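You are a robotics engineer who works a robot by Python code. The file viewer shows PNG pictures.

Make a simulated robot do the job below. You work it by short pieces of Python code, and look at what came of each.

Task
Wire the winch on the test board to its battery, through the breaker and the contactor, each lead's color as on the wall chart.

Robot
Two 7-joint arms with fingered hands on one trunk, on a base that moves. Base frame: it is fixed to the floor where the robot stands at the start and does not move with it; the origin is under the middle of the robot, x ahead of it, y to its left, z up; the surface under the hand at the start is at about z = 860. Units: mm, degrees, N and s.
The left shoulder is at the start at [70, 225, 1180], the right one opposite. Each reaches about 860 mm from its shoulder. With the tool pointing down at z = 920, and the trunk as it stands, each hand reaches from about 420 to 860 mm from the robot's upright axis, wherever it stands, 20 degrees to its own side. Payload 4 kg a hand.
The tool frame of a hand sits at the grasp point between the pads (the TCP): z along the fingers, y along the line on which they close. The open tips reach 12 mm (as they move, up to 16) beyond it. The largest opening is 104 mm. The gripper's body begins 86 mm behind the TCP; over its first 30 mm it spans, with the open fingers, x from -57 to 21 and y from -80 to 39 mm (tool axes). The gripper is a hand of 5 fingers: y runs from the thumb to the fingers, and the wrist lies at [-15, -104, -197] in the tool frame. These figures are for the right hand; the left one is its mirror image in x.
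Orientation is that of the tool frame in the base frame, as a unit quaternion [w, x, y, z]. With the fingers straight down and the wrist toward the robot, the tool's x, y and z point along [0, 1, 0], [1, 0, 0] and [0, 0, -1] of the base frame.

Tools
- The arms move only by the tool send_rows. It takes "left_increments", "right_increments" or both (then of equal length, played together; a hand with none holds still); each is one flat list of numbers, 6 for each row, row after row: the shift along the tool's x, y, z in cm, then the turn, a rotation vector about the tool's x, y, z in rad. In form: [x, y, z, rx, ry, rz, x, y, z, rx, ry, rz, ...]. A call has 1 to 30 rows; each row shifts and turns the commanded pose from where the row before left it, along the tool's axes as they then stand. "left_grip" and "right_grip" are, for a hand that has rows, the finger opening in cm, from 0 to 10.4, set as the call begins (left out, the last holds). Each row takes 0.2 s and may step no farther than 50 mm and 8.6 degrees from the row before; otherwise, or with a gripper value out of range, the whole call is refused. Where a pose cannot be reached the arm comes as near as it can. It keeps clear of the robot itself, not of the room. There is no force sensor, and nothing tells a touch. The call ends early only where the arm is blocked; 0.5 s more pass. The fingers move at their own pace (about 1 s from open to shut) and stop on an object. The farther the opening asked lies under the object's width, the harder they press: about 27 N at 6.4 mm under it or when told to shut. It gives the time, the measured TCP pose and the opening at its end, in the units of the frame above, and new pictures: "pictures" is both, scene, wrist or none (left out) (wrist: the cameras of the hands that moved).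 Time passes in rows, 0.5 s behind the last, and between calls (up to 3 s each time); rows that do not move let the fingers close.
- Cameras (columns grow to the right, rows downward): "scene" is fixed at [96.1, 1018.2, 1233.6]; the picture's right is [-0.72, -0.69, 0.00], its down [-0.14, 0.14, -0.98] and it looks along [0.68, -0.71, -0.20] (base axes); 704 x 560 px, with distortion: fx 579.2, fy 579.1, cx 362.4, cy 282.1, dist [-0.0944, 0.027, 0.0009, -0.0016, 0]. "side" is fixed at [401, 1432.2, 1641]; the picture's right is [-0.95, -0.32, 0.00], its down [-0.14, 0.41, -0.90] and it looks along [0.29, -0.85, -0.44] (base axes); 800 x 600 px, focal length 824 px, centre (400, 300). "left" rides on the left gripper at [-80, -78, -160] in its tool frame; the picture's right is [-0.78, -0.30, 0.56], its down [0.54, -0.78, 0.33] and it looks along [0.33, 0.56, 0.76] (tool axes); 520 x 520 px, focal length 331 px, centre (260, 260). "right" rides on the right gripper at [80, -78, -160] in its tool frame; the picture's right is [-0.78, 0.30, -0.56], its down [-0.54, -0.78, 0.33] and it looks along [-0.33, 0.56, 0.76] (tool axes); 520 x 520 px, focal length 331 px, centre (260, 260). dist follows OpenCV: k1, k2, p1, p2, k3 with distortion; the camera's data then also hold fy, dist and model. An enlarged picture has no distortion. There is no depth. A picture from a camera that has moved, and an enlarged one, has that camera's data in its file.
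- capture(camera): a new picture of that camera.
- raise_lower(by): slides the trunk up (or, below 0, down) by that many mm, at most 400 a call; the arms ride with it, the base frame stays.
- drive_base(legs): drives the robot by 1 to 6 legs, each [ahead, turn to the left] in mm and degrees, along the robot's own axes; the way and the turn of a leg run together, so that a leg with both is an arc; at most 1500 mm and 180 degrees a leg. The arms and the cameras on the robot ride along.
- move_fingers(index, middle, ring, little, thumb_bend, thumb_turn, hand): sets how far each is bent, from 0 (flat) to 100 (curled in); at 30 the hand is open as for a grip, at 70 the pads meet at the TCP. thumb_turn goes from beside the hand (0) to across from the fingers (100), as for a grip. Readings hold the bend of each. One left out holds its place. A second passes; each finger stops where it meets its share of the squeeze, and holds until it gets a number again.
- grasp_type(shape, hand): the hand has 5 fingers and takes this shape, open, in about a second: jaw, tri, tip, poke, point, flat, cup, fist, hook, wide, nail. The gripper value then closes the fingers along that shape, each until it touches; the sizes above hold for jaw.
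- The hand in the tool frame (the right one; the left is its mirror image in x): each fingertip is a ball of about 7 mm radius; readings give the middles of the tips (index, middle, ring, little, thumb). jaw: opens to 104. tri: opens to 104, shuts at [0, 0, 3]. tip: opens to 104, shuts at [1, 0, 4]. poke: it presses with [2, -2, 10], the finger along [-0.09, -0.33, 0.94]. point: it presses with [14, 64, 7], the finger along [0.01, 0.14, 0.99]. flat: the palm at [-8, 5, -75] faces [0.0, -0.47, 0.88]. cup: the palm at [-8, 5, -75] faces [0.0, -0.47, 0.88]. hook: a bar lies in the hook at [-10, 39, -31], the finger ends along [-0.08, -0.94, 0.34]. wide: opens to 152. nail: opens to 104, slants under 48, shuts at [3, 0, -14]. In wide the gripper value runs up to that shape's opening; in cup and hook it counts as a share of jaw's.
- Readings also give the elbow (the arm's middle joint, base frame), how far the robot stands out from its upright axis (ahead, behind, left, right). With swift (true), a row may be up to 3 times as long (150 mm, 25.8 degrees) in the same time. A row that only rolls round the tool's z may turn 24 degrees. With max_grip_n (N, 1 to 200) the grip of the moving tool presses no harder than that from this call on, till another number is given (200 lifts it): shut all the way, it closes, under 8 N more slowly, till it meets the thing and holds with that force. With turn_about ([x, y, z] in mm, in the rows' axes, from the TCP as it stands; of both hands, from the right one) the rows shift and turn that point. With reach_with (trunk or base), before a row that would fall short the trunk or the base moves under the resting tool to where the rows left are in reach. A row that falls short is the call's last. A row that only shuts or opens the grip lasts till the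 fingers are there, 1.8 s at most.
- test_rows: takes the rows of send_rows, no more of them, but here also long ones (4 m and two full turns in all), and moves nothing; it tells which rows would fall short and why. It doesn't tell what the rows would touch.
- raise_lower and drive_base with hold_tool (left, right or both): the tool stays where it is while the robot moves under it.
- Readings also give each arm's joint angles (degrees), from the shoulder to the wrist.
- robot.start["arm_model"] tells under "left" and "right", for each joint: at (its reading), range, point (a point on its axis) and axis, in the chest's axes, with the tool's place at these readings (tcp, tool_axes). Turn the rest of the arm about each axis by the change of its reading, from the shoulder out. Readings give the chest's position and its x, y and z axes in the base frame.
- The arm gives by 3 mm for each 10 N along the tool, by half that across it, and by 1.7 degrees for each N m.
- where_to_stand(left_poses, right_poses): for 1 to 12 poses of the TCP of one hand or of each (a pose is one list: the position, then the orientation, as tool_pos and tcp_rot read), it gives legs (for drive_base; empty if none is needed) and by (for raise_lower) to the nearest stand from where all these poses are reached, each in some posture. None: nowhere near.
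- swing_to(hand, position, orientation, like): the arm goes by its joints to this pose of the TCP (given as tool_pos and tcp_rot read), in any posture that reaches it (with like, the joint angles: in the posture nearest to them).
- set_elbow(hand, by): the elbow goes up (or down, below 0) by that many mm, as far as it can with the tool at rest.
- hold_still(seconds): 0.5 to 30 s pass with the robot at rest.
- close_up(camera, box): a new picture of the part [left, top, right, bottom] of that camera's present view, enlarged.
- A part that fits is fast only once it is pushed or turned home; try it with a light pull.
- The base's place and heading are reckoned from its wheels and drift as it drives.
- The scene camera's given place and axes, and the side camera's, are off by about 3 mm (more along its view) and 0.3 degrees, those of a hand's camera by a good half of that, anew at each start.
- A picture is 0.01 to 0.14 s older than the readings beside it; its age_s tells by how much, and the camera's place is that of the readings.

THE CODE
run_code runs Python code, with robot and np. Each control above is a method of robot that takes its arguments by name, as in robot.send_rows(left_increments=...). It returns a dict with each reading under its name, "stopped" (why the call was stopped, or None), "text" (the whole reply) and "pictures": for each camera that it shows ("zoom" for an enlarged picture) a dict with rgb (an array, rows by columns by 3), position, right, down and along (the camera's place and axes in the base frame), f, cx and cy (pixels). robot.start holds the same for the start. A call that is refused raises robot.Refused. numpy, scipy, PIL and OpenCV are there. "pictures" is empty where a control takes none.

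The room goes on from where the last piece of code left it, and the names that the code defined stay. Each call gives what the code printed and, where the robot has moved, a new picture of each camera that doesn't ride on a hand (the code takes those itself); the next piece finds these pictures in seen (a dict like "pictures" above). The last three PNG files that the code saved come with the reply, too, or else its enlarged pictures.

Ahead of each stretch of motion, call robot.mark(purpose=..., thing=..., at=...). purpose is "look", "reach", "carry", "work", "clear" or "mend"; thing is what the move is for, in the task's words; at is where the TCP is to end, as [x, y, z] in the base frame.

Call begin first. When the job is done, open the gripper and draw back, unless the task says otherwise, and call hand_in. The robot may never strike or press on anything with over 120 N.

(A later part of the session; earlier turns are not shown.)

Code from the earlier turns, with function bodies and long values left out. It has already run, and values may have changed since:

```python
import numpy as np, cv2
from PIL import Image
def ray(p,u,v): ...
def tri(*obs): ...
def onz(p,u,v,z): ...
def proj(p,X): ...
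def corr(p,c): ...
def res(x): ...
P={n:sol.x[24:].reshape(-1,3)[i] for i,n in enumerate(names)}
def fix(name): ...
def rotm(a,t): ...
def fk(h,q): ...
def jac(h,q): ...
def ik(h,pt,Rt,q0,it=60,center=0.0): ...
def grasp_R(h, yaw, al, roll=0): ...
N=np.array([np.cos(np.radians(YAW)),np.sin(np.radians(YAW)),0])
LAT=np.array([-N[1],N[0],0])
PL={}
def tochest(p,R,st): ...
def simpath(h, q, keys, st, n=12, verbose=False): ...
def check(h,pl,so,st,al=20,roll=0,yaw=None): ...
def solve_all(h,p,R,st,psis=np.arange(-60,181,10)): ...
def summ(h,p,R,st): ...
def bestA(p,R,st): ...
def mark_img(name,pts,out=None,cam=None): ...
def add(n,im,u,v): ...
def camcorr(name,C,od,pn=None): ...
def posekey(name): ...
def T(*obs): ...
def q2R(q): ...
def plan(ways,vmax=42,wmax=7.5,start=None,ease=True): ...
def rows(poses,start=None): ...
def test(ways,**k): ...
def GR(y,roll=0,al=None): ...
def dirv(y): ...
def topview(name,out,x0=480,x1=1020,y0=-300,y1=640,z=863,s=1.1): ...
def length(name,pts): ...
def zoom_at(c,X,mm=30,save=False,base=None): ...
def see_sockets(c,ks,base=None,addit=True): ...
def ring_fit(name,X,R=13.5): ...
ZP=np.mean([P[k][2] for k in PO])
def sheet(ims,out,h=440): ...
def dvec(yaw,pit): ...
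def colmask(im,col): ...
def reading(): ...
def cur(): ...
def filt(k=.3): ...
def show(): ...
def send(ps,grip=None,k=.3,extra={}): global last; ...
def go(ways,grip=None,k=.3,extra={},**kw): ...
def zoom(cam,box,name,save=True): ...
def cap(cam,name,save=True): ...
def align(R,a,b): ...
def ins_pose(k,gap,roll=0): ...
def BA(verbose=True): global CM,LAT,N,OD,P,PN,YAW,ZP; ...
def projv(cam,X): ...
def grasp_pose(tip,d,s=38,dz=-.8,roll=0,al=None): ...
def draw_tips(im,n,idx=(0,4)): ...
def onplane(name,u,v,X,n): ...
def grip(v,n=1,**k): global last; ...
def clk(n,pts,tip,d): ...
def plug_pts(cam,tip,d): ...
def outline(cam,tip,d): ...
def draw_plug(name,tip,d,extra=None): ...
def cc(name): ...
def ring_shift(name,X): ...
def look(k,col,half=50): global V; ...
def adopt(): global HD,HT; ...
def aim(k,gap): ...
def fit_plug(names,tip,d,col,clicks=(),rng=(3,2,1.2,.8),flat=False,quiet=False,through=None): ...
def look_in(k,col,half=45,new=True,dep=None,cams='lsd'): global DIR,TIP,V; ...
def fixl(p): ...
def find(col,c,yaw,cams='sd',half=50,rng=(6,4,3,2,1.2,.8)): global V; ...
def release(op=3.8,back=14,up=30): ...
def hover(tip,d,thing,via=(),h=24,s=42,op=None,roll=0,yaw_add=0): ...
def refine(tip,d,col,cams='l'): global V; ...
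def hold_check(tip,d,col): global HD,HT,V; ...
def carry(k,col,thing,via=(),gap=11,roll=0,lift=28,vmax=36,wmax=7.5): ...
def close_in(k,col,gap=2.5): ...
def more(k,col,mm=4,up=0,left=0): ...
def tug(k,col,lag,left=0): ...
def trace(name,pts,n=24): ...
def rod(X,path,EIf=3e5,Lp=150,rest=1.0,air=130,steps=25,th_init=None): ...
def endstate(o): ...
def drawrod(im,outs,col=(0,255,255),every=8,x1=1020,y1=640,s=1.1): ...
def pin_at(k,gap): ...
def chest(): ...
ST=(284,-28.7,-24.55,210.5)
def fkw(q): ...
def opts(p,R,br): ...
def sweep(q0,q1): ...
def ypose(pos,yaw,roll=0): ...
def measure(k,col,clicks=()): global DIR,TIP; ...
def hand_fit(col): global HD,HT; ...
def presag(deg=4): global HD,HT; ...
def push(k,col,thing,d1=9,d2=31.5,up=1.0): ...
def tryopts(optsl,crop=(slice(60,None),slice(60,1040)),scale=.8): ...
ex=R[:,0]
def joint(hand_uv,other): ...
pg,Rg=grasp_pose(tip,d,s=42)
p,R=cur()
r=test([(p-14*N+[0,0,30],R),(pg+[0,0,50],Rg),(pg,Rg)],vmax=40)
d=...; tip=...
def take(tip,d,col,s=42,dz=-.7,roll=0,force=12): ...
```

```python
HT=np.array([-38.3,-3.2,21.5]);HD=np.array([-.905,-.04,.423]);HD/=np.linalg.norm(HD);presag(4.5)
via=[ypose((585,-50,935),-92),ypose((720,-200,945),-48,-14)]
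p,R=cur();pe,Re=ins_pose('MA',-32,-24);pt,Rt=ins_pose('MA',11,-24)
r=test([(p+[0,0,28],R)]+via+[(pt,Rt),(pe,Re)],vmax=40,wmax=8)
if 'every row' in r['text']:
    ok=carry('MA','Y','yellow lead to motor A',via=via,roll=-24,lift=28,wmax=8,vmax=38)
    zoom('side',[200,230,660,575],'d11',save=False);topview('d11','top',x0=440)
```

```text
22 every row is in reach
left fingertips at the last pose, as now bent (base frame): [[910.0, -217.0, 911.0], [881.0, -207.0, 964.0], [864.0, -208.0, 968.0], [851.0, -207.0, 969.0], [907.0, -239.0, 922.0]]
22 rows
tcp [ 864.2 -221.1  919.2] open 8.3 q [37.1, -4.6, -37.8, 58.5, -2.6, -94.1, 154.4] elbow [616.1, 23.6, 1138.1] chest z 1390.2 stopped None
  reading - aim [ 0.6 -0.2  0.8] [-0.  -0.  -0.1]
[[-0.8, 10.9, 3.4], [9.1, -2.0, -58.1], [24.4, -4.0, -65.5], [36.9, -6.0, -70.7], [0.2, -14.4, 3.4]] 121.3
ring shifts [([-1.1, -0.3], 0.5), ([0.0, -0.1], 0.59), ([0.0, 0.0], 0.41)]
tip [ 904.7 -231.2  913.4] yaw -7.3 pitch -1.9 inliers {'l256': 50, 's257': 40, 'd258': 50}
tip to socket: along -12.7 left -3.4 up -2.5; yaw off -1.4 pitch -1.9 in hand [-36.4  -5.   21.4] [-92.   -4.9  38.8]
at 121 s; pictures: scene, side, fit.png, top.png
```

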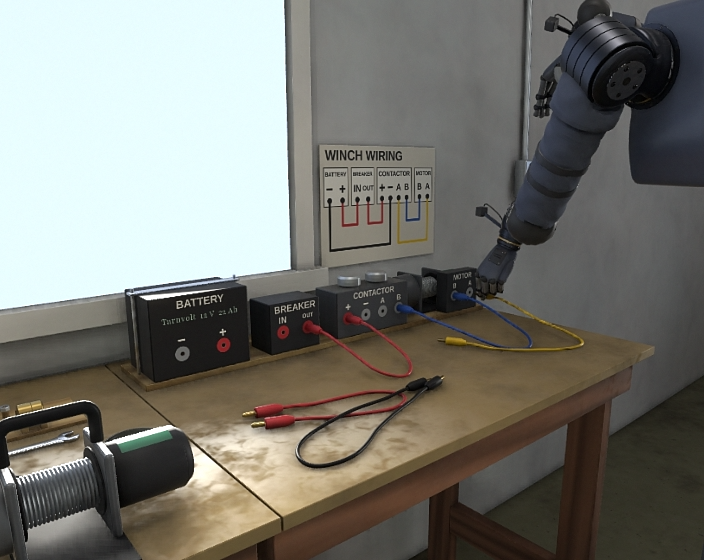

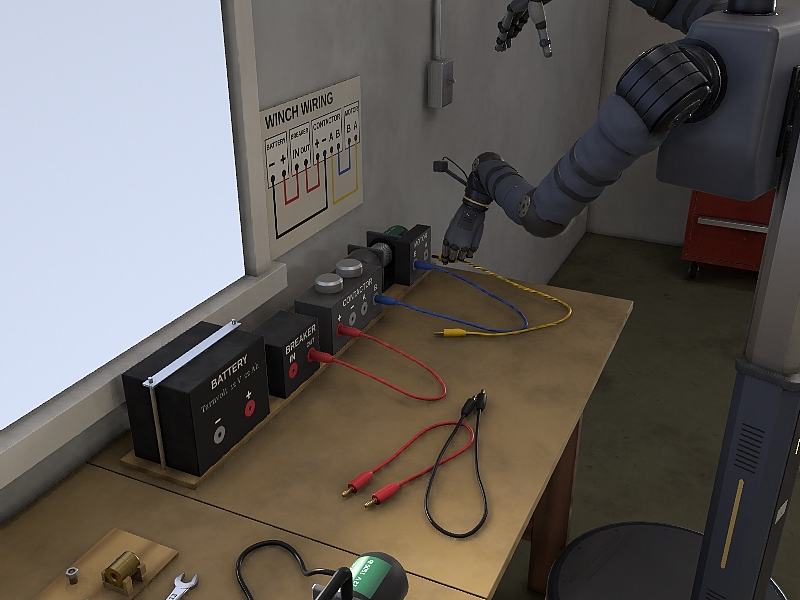

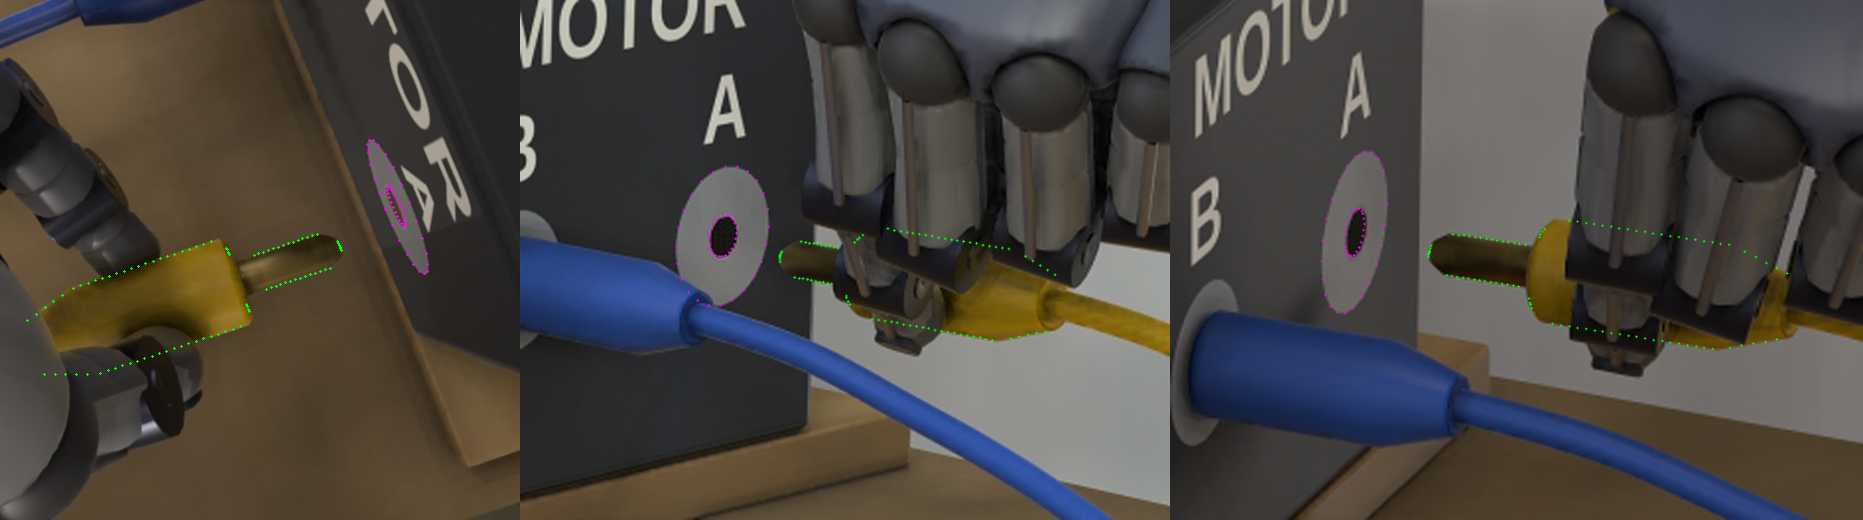

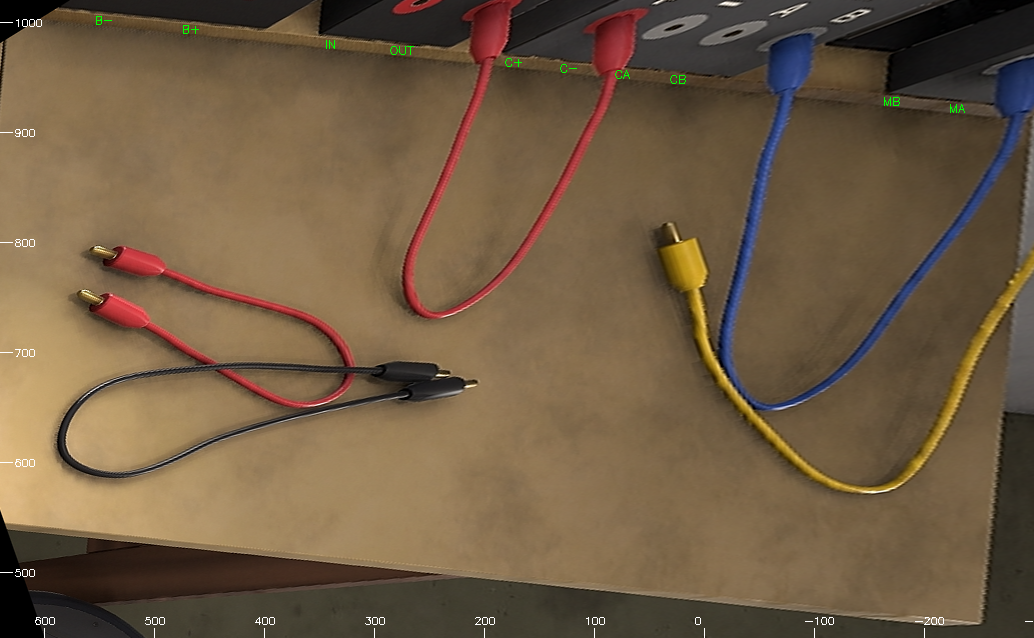

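```python
close_in('MA','Y')
```

```text
tcp [ 874.6 -219.1  920.8] open 8.3 q [40.2, -1.8, -44.5, 57.3, 3.7, -93.0, 159.8] elbow [636.1, 30.1, 1148.3] chest z 1389.5 stopped None
  reading - aim [0.7 0.6 1. ] [-0.1  0.3  0. ]
[[-0.8, 10.9, 3.4], [9.1, -2.0, -58.1], [24.4, -4.0, -65.5], [36.9, -6.0, -70.7], [0.2, -14.4, 3.4]] 122.6
ring shifts [([-2.0, -0.2], 0.46), ([-0.1, 0.0], 0.47), ([0.0, 0.0], 0.35)]
tip [ 915.3 -228.4  915.6] yaw -5.5 pitch -0.3 inliers {'l259': 53, 's260': 42, 'd261': 48}
tip to socket: along -2.4 left 0.5 up -0.3; yaw off 0.4 pitch -0.3 in hand [-36.4  -4.5  21.5] [-92.  -4.  39.]
at 123 s; pictures: scene, side, fit.png
```

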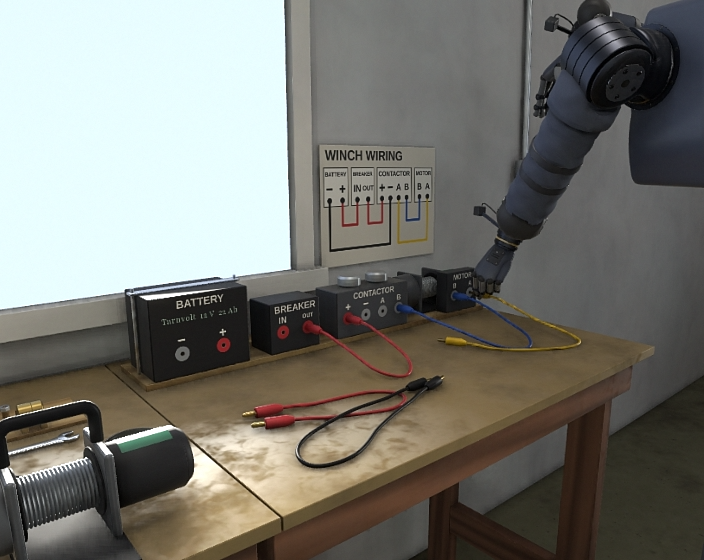

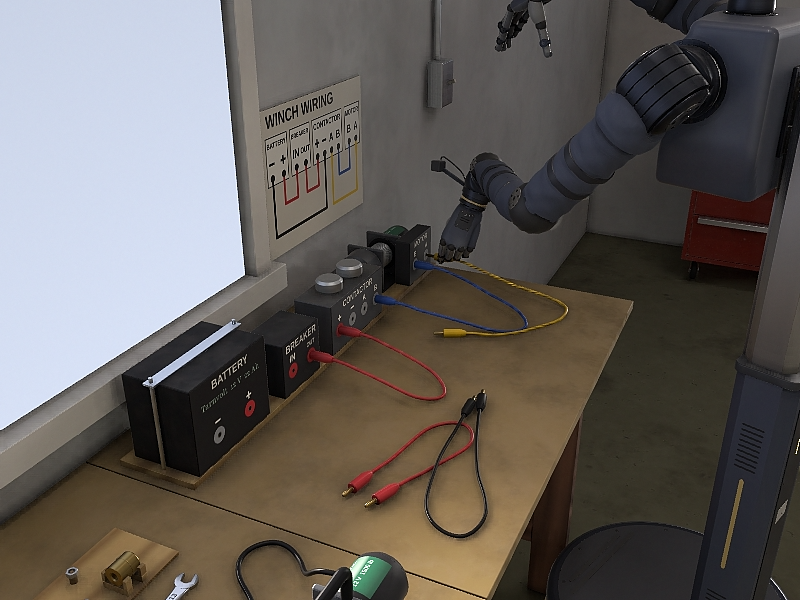

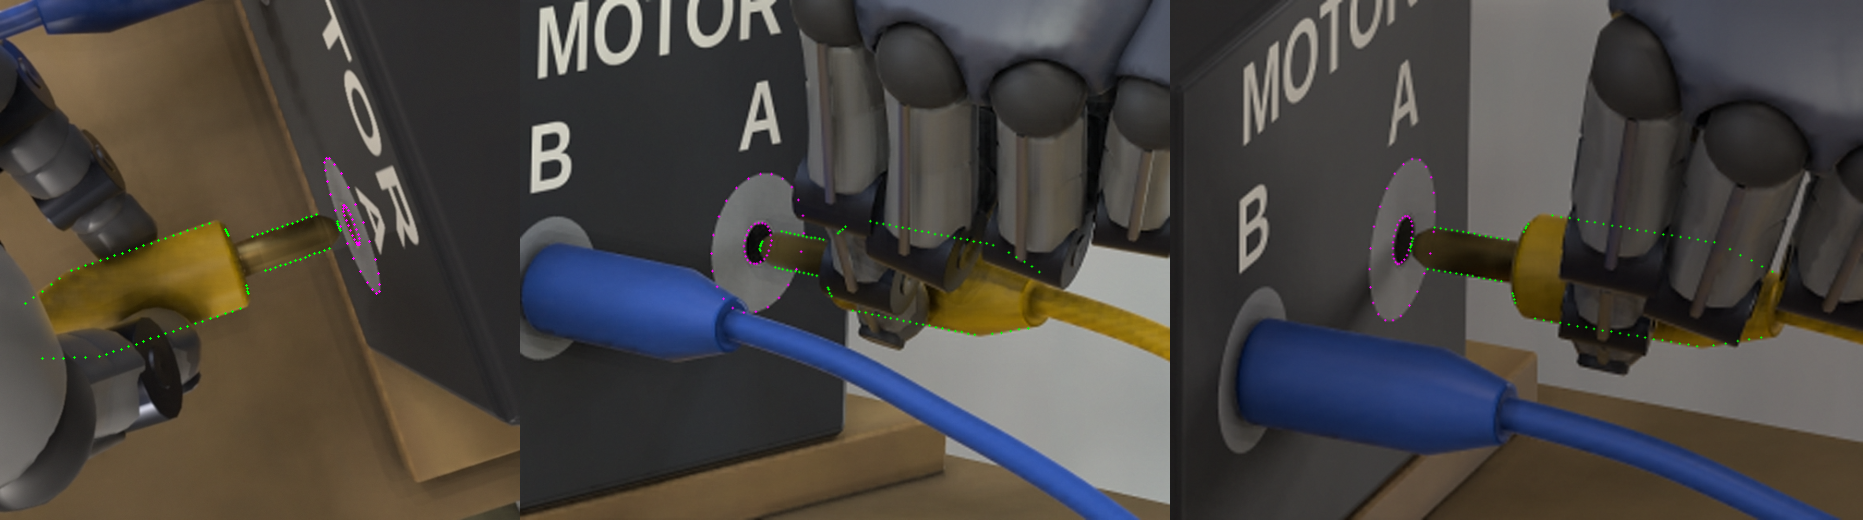

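```python
lag=push('MA','Y','yellow lead into motor A',d2=31)
```

```text
tcp [ 884.6 -221.8  920.7] open 8.2 q [42.2, -1.8, -46.0, 54.2, 5.4, -91.0, 160.0] elbow [640.4, 28.0, 1156.5] chest z 1390.8 stopped None
  reading - aim [-0.6 -0.8  0.8] [-0.1  0.2  0. ]
lag 1.2
tcp [ 898.6 -223.   921.5] open 6.2 q [46.9, -1.3, -51.3, 48.2, 12.2, -87.7, 161.1] elbow [658.6, 22.0, 1174.3] chest z 1391.3 stopped None
  reading - aim [-8.5  0.3  0.6] [0.  0.5 0.1]
lag 9.2
[[-0.8, 11.0, 5.0], [9.1, -2.0, -58.1], [26.6, -4.4, -65.5], [36.9, -6.0, -70.7], [2.2, -11.7, 2.7]] 125.6
tip [ 936.7 -232.2  915.7] yaw -8.9 pitch -0.7 inliers {'l262': 5, 's263': 10, 'd264': 7}
depth 19.3; yaw off -3.1 pitch -0.7 in hand [-25.1  -4.4  18.4]
at 126 s; pictures: scene, side, fit.png
```

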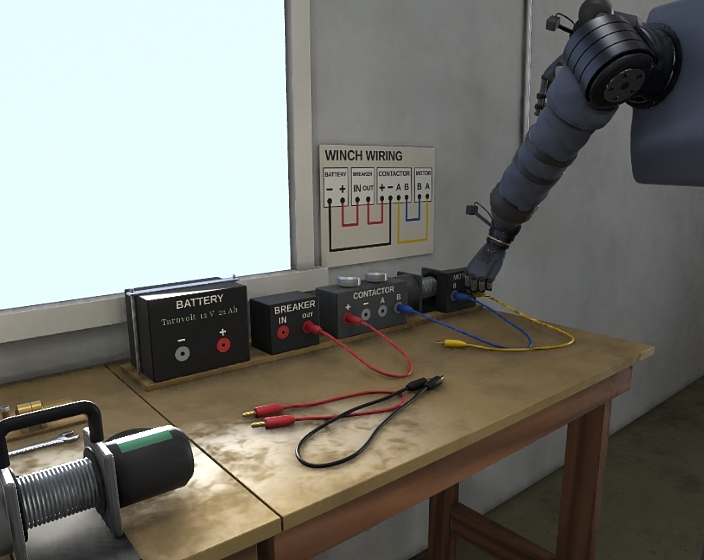

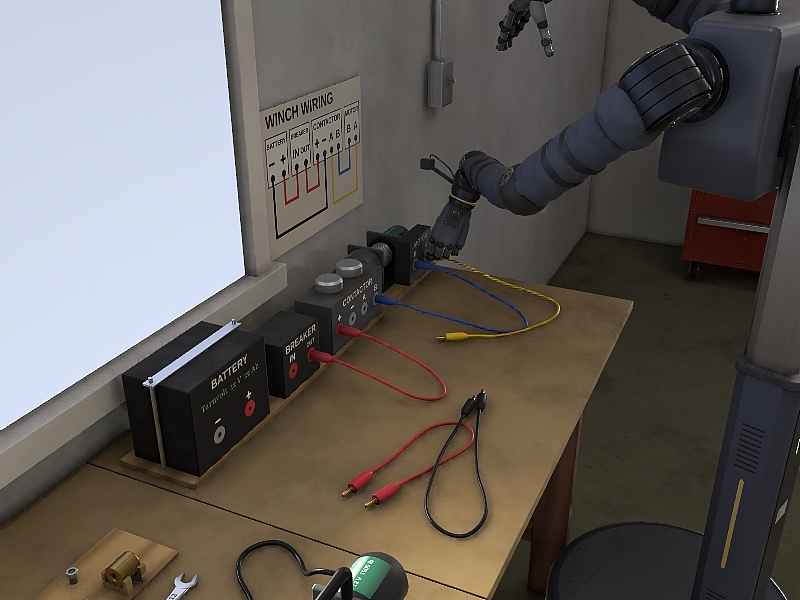

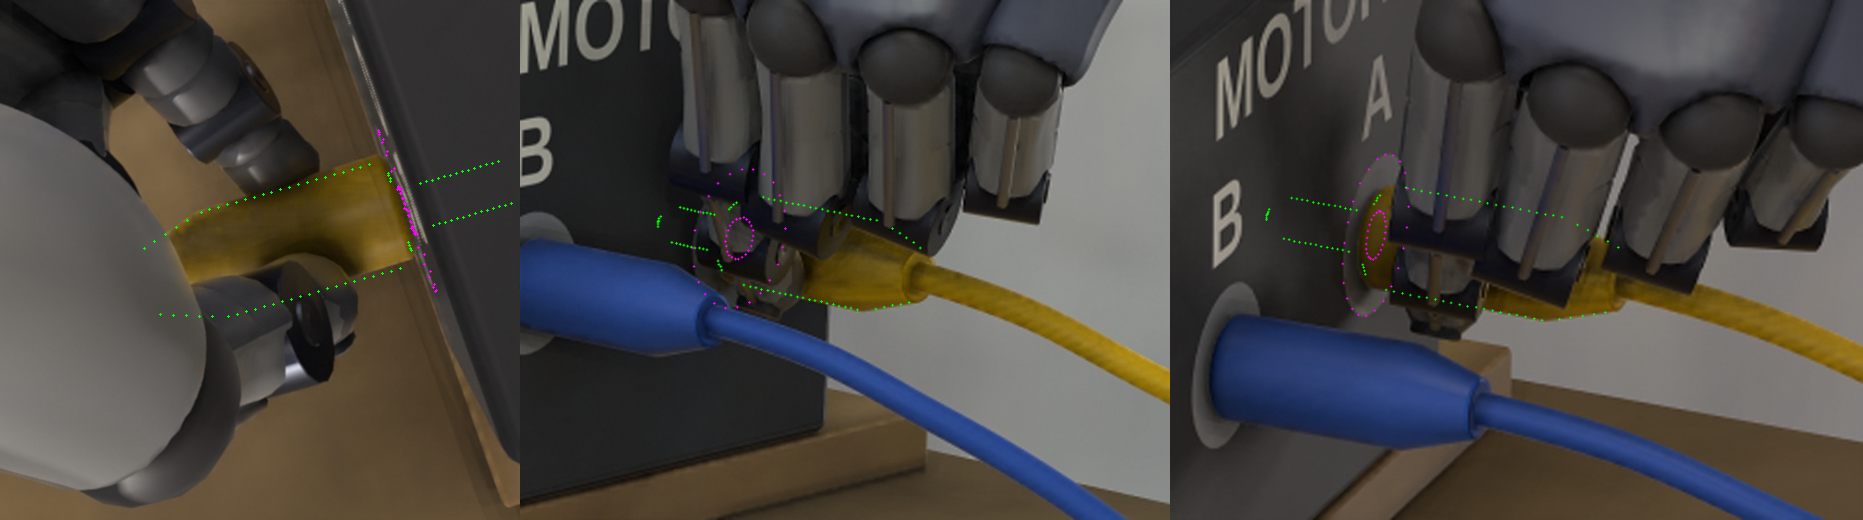

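```python
tug('MA','Y',lag-.3);Image.open('fit.png').save('b.png')
c=onz(cc('d0'),452,337,ZP);print(c);tip,d=find('Y',c[:2],25)
pg,Rg=grasp_pose(tip,d,s=42);opts(pg,Rg,-1)
p,R=cur();r=test([(p-14*N+[0,0,30],R),(pg+[0,0,50],Rg),(pg,Rg)],vmax=40)
```

```text
tcp [ 894.5 -221.5  920.8] open 7.0 q [45.6, -0.5, -51.4, 51.4, 11.3, -88.9, 162.0] elbow [654.6, 28.4, 1167.7] chest z 1390.1 stopped None
  reading - aim [-0.3  0.5 -0.1] [-0.1  0.1  0.1]
[[-0.8, 11.0, 5.0], [9.0, -2.2, -59.2], [26.6, -4.4, -65.5], [36.9, -6.0, -70.7], [-2.0, -14.0, 3.2]] 126.5
tip [ 936.9 -231.4  915.3] yaw -6.8 pitch -2.0 inliers {'l265': 15, 's266': 11, 'd267': 8}
depth 19.4; yaw off -0.9 pitch -2.0 in hand [-36.5  -4.1  23.3]
[774.8  49.2 869.8]
tip [804.1  66.1 869.6] yaw 28.8 pitch 0.0 inliers {'s268': 67, 'd269': 75}
  psi -20 m 5 [   6  -18    4   82  -59 -103  146] [ 450.   34. 1079.]
  psi 0 m 1 [   7   -5  -11   82  -41 -114  156] [ 482.   92. 1066.]
  psi 80 m 3 [  43   28  -85   82   46 -112 -149] [ 687.  187. 1172.]
  psi 100 m 14 [  57   27 -107   82   63 -101 -140] [ 725.  162. 1222.]
  psi 120 m 19 [  70   21 -128   82   78  -88 -136] [ 748.  121. 1270.]
  psi 140 m 1 [  79   12 -146   82   93  -75 -135] [ 752.   67. 1310.]
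12 left hand would fall short: row 8, 9 (row 8: the arm would meet the robot's body; short by 28.0 mm and 4.0 degrees; another posture of the arm reaches the last pose; with reach_with the robot looks for a place from which the rows are in reach)
left fingertips at the last pose, as now bent (base frame): [[762.0, 56.0, 868.0], [737.0, 27.0, 922.0], [722.0, 17.0, 921.0], [712.0, 9.0, 920.0], [774.0, 34.0, 871.0]]
at 126 s; pictures: scene, side, b.png, fit.png
```

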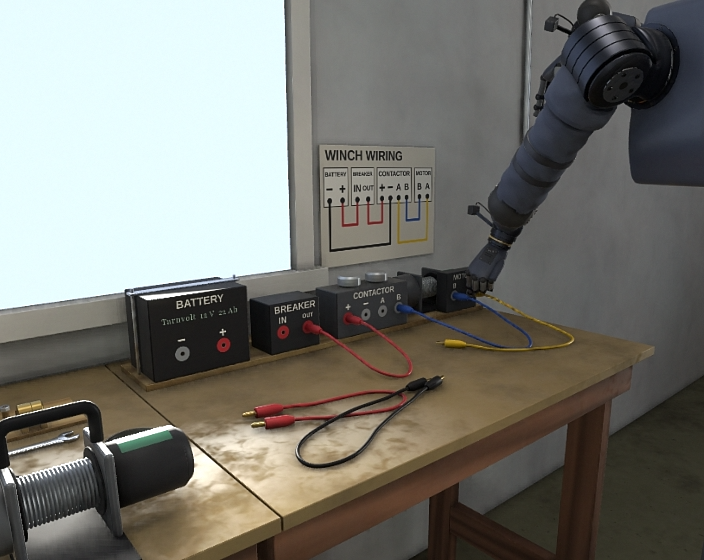

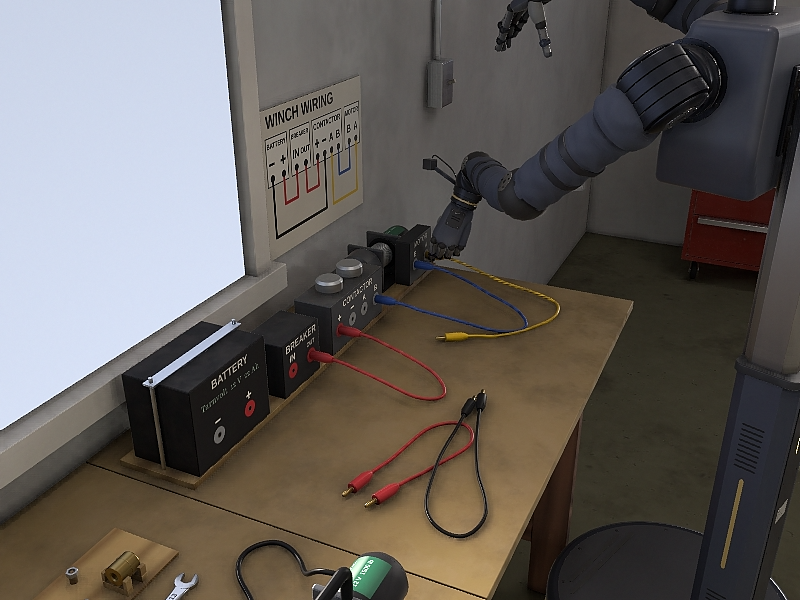

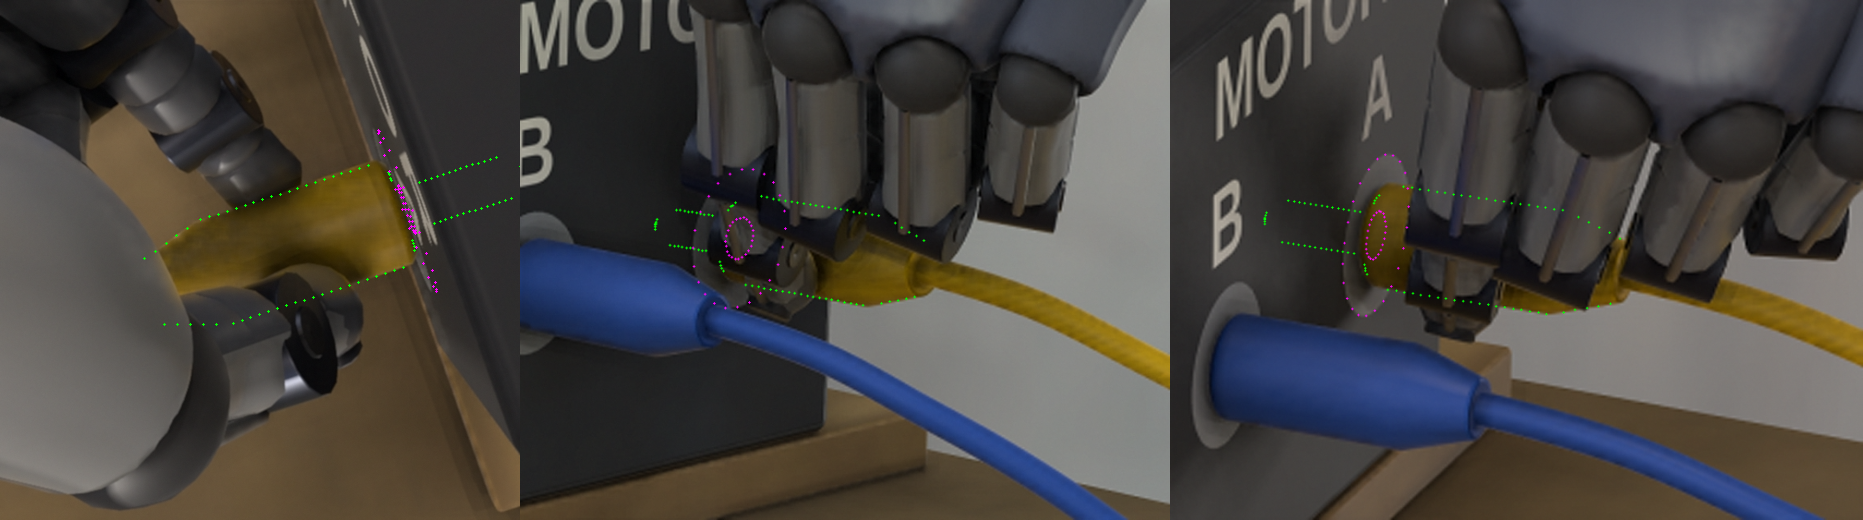

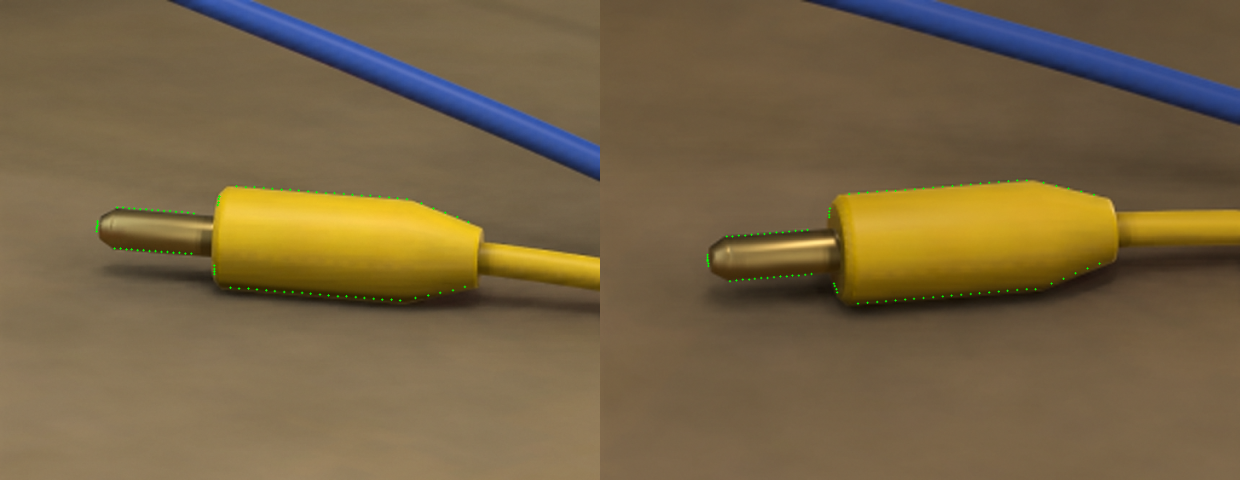

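```python
def tq(ways,**k):
    ps=plan(ways,**k);r=robot.test_rows(left_increments=rows(ps if len(ps)<=30 else ps[1::2]+[ps[-1]]));return len(ps),r['text'].split('\n')[0][:170]
p,R=cur();e=(p-14*N+[0,0,30],R)
for al_ in (25,18,12):
    for dy in (0,-8):
        dd=dirv(28.8+dy);c=tip-42*d;pg,Rg=grasp_pose(c+42*dd,dd,s=42,al=al_)
        o=[(int(x[0]),int(x[1])) for x in solve_all('left',pg,Rg,ST,psis=np.arange(-20,41,10)) if x[2][5]<0 and x[2][6]>0]
        print(al_,dy,o,tq([e,(pg+[0,-20,45],GR(10,-12,al_)),(pg+[0,0,22],Rg),(pg,Rg)],vmax=40))
print('R2')
for nme in('R2a','R2b'):
    pg,Rg=grasp_pose(P[nme+'_p'],dirv(PL[nme][1]),s=42);print(nme);opts(pg,Rg,-1);opts(pg,Rg,1)
```

```text
25 0 [(-20, 5), (-10, 6), (0, 1)] (14, 'every row is in reach')
25 -8 [(-20, 5), (-10, 10), (0, 5), (10, 1)] (13, 'every row is in reach')
18 0 [(-20, 5), (-10, 3)] (14, 'every row is in reach')
18 -8 [(-20, 5), (-10, 7), (0, 2)] (13, 'every row is in reach')
12 0 [(-20, 5), (-10, 0)] (14, "left hand would fall short: row 12 (row 12: the arm would meet the robot's body; short by 9.0 mm and 6.0 degrees; another posture of the arm reaches the last pose; with r")
12 -8 [(-20, 6), (-10, 4)] (13, 'every row is in reach')
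R2
R2a
  psi -20 m 24 [ 18  22  56  54 -47 -90 140] [ 594.  230. 1109.]
  psi 0 m 19 [ 11  28  42  54 -29 -96 147] [ 573.  269. 1112.]
  psi 20 m 15 [  5  35  26  54 -10 -99 156] [ 561.  308. 1127.]
  psi 40 m 6 [  2  43  11  54   9 -99 165] [ 561.  344. 1153.]
  psi 120 m 1 [  42   68  -98   54   81  -74 -170] [ 649.  381. 1284.]
  psi 140 m 1 [  62   64 -134   54   99  -65 -170] [ 681.  358. 1304.]
  psi -20 m 24 [ 18  22  56  54 133  90 -40] [ 594.  230. 1109.]
  psi 0 m 12 [ 11  28  42  54 151  96 -33] [ 573.  269. 1112.]
  psi 60 m 12 [   1   52   -7   54 -152   96   -6] [ 571.  372. 1185.]
  psi 80 m 24 [   6   60  -29   54 -133   90    2] [ 591.  388. 1221.]
  psi 100 m 32 [  20   67  -59   54 -116   83    7] [ 618.  392. 1255.]
  psi 120 m 41 [ 42  68 -98  54 -99  74  10] [ 649.  381. 1284.]
  psi 140 m 12 [  62   64 -134   54  -81   65   10] [ 681.  358. 1304.]
R2b
  psi -20 m 30 [ 10  15  62  69 -46 -85 127] [ 542.  211. 1081.]
  psi 0 m 22 [  1  21  49  69 -30 -92 136] [ 511.  259. 1087.]
  psi 20 m 18 [ -7  29  35  69 -13 -96 147] [ 493.  310. 1107.]
  psi 40 m 13 [-14  39  22  69   5 -97 159] [ 491.  357. 1140.]
  psi 60 m 1 [-18  49   8  69  22 -95 170] [ 504.  395. 1181.]
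  psi 100 m 0 [  -8   71  -34   69   54  -80 -172] [ 568.  427. 1268.]
  psi 120 m 5 [  25   77  -83   69   69  -70 -166] [ 612.  416. 1304.]
  psi 140 m 8 [  65   72 -138   69   84  -59 -163] [ 657.  390. 1328.]
  psi -20 m 30 [ 10  15  62  69 134  85 -53] [ 542.  211. 1081.]
  psi 0 m 14 [  1  21  49  69 150  92 -44] [ 511.  259. 1087.]
  psi 60 m 6 [ -18   49    8   69 -158   95  -10] [ 504.  395. 1181.]
  psi 80 m 22 [ -18   60   -9   69 -141   89    0] [ 531.  419. 1225.]
  psi 100 m 34 [  -8   71  -34   69 -126   80    8] [ 568.  427. 1268.]
  psi 120 m 45 [  25   77  -83   69 -111   70   14] [ 612.  416. 1304.]
  psi 140 m 9 [  65   72 -138   69  -96   59   17] [ 657.  390. 1328.]
at 126 s; pictures: scene, side
```

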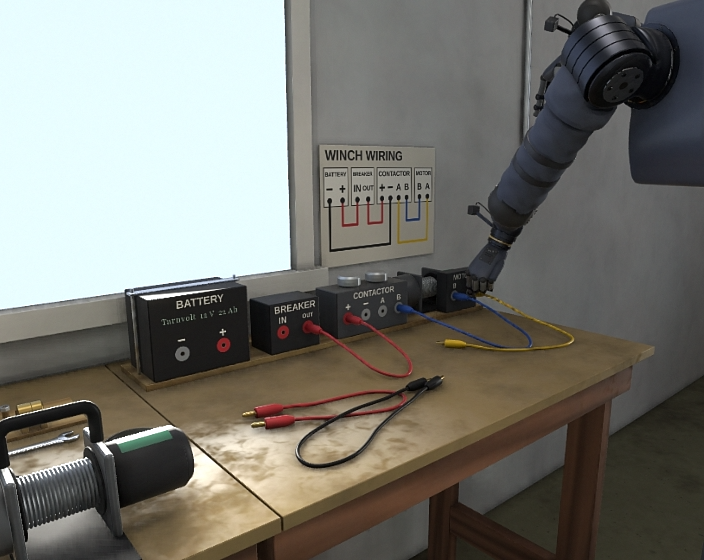

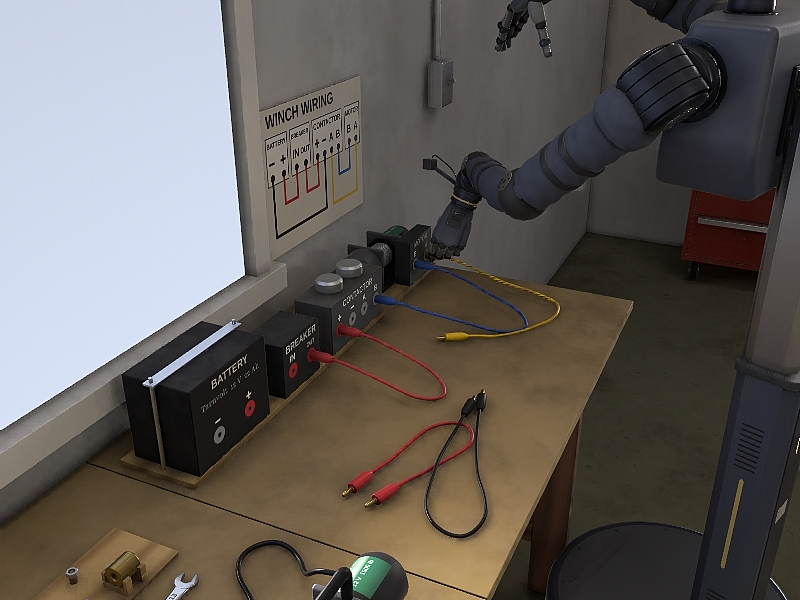

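```python
release(op=3.3)
def skewed(tip,d,dy,s=42):
    dd=dirv(np.degrees(np.arctan2(d[1],d[0]))+dy);return tip-s*d+s*dd,dd
t2,d2=skewed(tip,d,-4);pg,Rg=grasp_pose(t2,d2,s=42)
W=[(np.array([825,-100,952.]),GR(2,-20)),(pg+[0,-15,45],GR(12,-12)),(pg+[0,0,20],GR(24,-4))]
robot.mark(purpose='reach',thing="yellow lead's other plug",at=[float(v) for v in pg])
n_,t_=tq(W+[(pg,Rg)],vmax=40);print(t_)
if 'every row' in t_:
    go(W,vmax=40,grip=3.8)
    look_in('MA','Y',dep=20,cams='sd');Image.open('fit.png').save('b.png');tip,d=refine(tip,d,'Y')
```

```text
tcp [ 881.5 -219.8  950.5] open 32.8 q [44.3, 1.6, -50.6, 61.2, 11.2, -96.3, 162.7] elbow [656.3, 38.9, 1162.1] chest z 1390.1 stopped None
  reading - aim [ 0.6  0.8 -0.4] [-0.1 -0.   0.2]
every row is in reach
tcp [764.   44.9 892.1] open 35.8 q [4.4, 0.3, -16.5, 91.2, -34.8, -115.3, 154.4] elbow [479.9, 124.9, 1060.9] chest z 1389.2 stopped None
  reading - aim [-1.7 -0.3 -0.5] [ 0.   0.1 -0. ]
tip [ 937.5 -231.   915.8] yaw -5.3 pitch -0.4 inliers {'s270': 0, 'd271': 36}
depth 20.0; yaw off 0.6 pitch -0.4 in hand [ -41.3 -323.2   18.2]
tip [804.6  66.  869.8] yaw 28.2 pitch -0.0 inliers {'l272': 82}
moved by [ 0.6 -0.1  0.2]
at 131 s; pictures: scene, side, b.png, fit.png
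```

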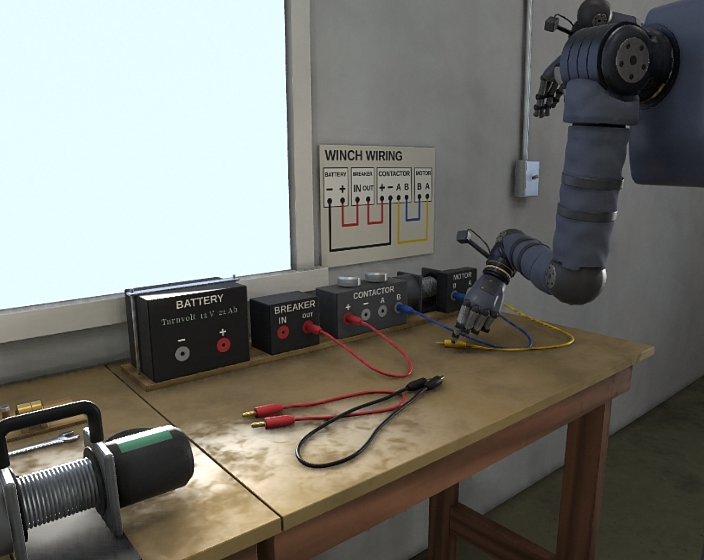

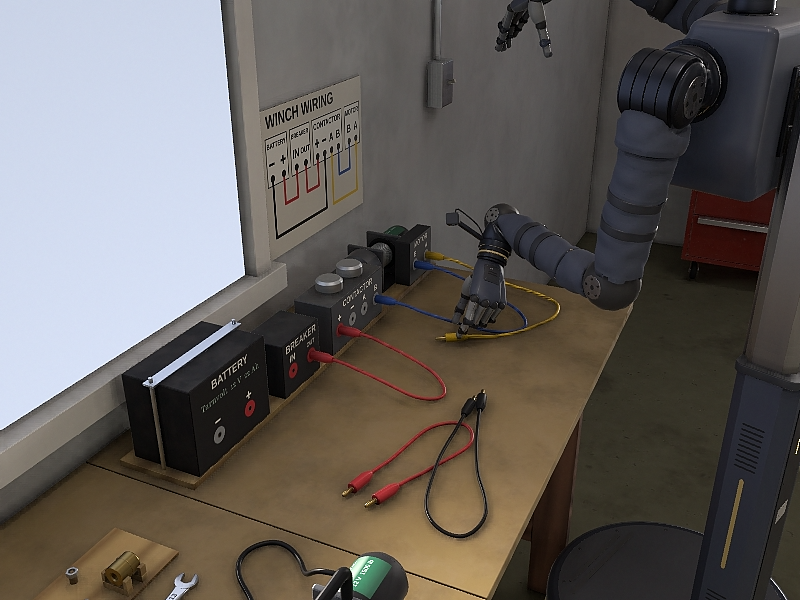

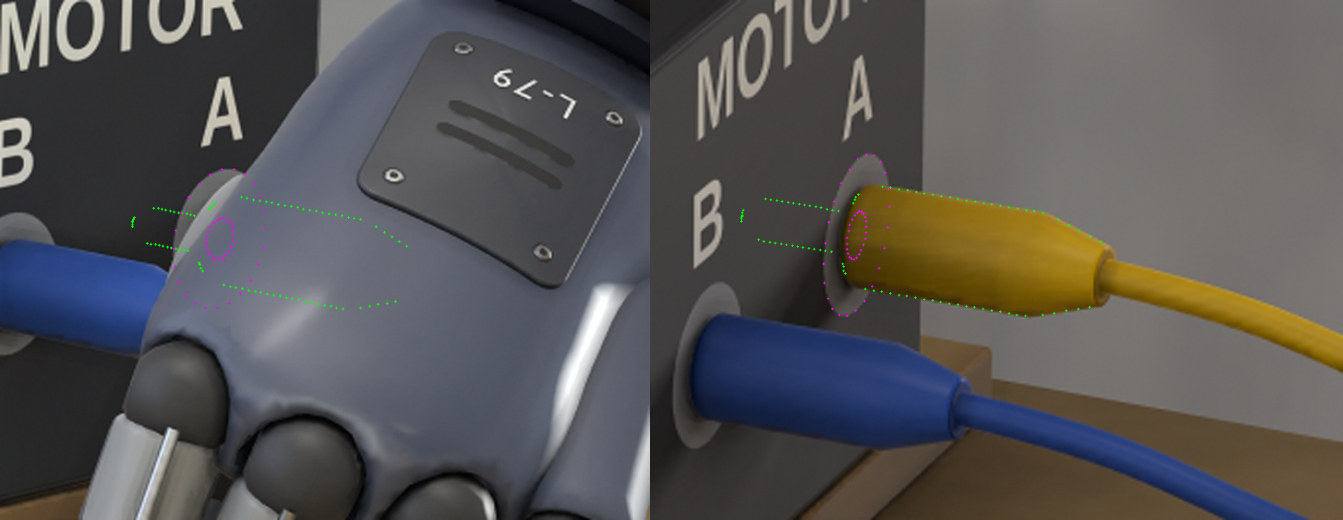

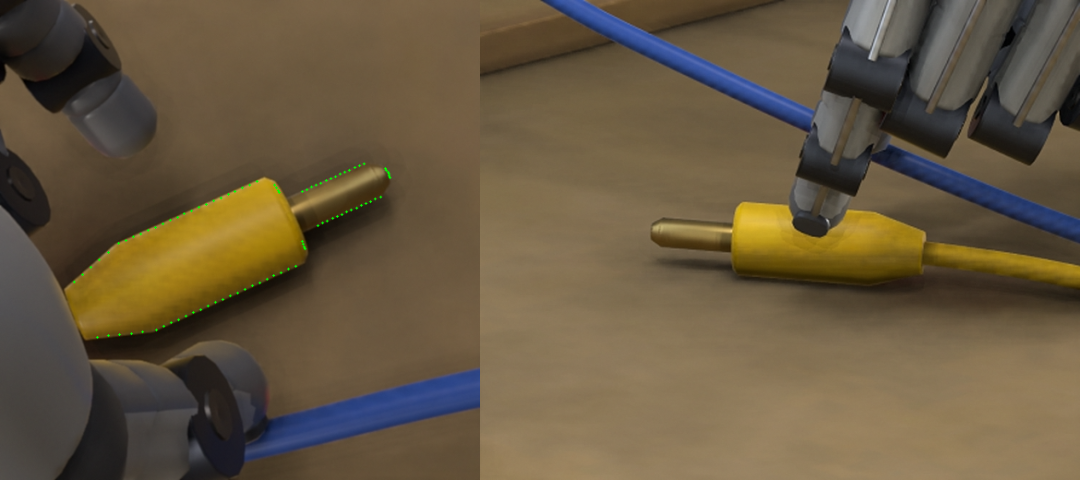

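```python
t2,d2=skewed(tip,d,-5);pg,Rg=grasp_pose(t2,d2,s=42,dz=-.7);n_,t_=tq([(pg,Rg)],vmax=12);print(t_)
def take(tip,d,col,s=42,dz=-.7,roll=0,force=12,dy=0):
    pg,Rg=grasp_pose(*skewed(tip,d,dy,s),s=s,dz=dz,roll=roll)
    go([(pg,Rg)],vmax=12,k=.2);p,R=cur()
    send([(p,R),(p+[0,0,.5],R),(p+[0,0,1.0],R),(p+[0,0,1.4],R)],grip=0.0,k=.15,extra=dict(max_grip_n=force));hold_check(tip,d,col);hand_fit(col)
if 'every row' in t_:take(tip,d,'Y',dy=-5)
```

```text
every row is in reach
tcp [767.7  43.8 872.8] open 35.8 q [6.2, -0.2, -17.4, 84.4, -36.0, -114.0, 155.3] elbow [487.1, 117.2, 1061.1] chest z 1389.3 stopped None
  reading - aim [ 1.6 -1.7  0.1] [0.  0.  0.1]
tcp [766.   46.1 874.3] open 7.7 q [6.0, -0.1, -17.3, 85.0, -36.1, -114.3, 155.0] elbow [484.6, 115.7, 1062.6] chest z 1389.2 stopped None
  reading - aim [-0.4  0.9  0.2] [-0.2  0.1  0. ]
[[-0.3, 13.6, 4.3], [7.8, -2.8, -57.3], [24.4, -5.4, -64.2], [35.6, -7.0, -69.0], [-0.4, -11.6, 4.5]] [64.0, 99.0, 100.0, 100.0, 68.0, 100.0] 134.9
tip [802.9  67.4 869.8] yaw 31.1 pitch 0.0 inliers {'l274': 30}
in hand [-36.5   5.9  21.8] [-89.8  13.6  41.8]
tip [803.3  66.4 871.7] yaw 30.2 pitch 1.5 inliers {'l274': 27, 's275': 54, 'd276': 57}
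in hand [-37.3   4.8  20.1] [-91.   12.2  39.5]
at 135 s; pictures: scene, side, fit.png
```

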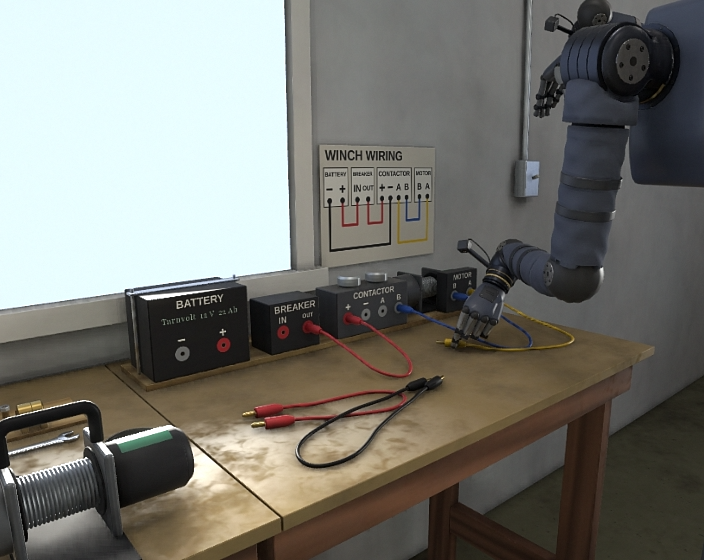

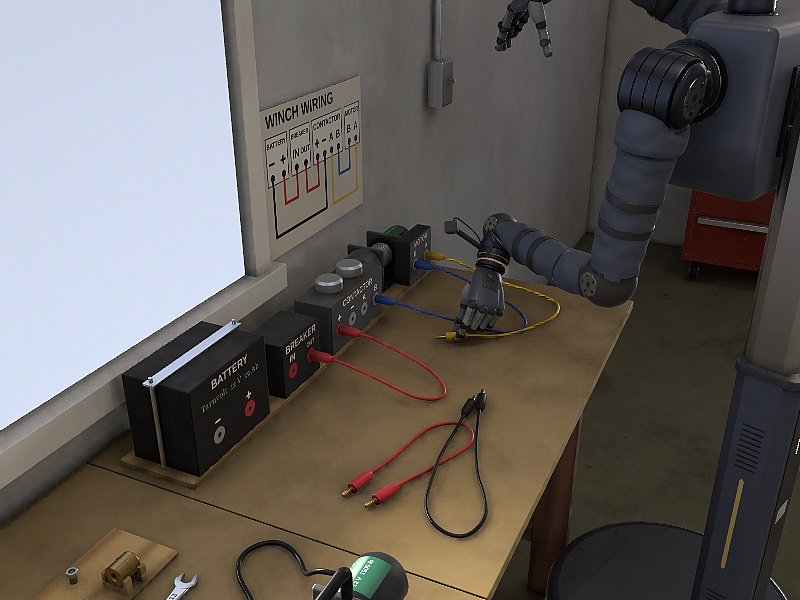

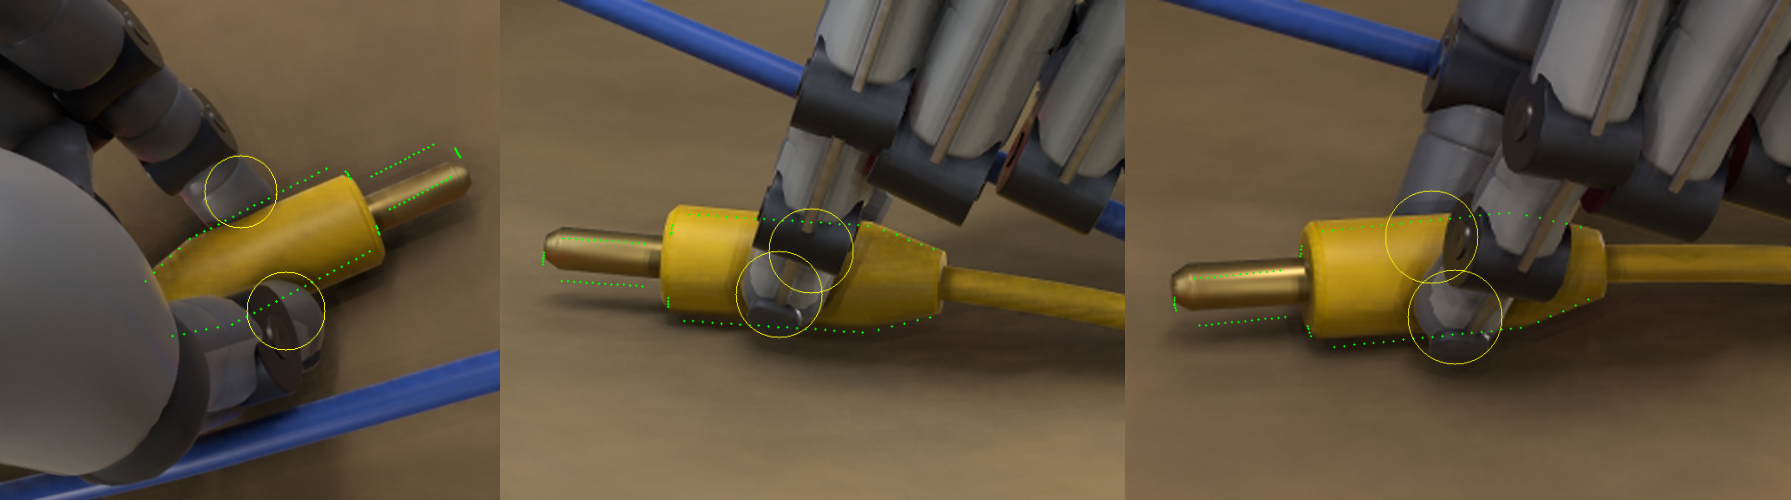

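```python
HT=np.array([-37.8,1.0,20.5]);HD=np.array([-.91,.03,.41]);HD/=np.linalg.norm(HD);hand_fit('Y');presag(3.5)
p,R=cur()
ok=carry('CA','Y','yellow lead to contactor A',via=[ypose((790,55,905),10,-8)],roll=-6,lift=8,vmax=30)
zoom('side',[200,230,660,575],'d11',save=False);topview('d11','top',x0=440)
```

```text
tip [805.2  63.3 870.1] yaw 26.1 pitch -0.3 inliers {'l274': 61, 's275': 44, 'd276': 55}
in hand [-37.1   1.2  21.8] [-90.3   5.   42.6]
9 rows
tcp [895.4  79.9 920.4] open 7.7 q [10.9, 18.0, -15.1, 91.8, -17.2, -96.5, 124.6] elbow [551.0, 200.9, 1084.6] chest z 1389.3 stopped None
  reading - aim [-0.5 -1.4  0.7] [ 0.2 -0.   0. ]
[[-0.3, 13.6, 4.3], [7.7, -2.0, -57.4], [24.9, -4.5, -65.2], [36.8, -5.5, -71.3], [-0.4, -11.6, 4.5]] 137.2
ring shifts [([-1.3, -1.4], 0.37), ([-0.1, 0.0], 0.49), ([0.1, 0.0], 0.49)]
tip [939.4  75.3 913.8] yaw -5.5 pitch -1.0 inliers {'l277': 63, 's278': 48, 'd279': 61}
tip to socket: along -9.7 left -0.2 up -2.1; yaw off 0.4 pitch -1.0 in hand [-38.5   1.8  22.1] [-92.1   5.8  38.6]
at 137 s; pictures: scene, side, fit.png, top.png
```

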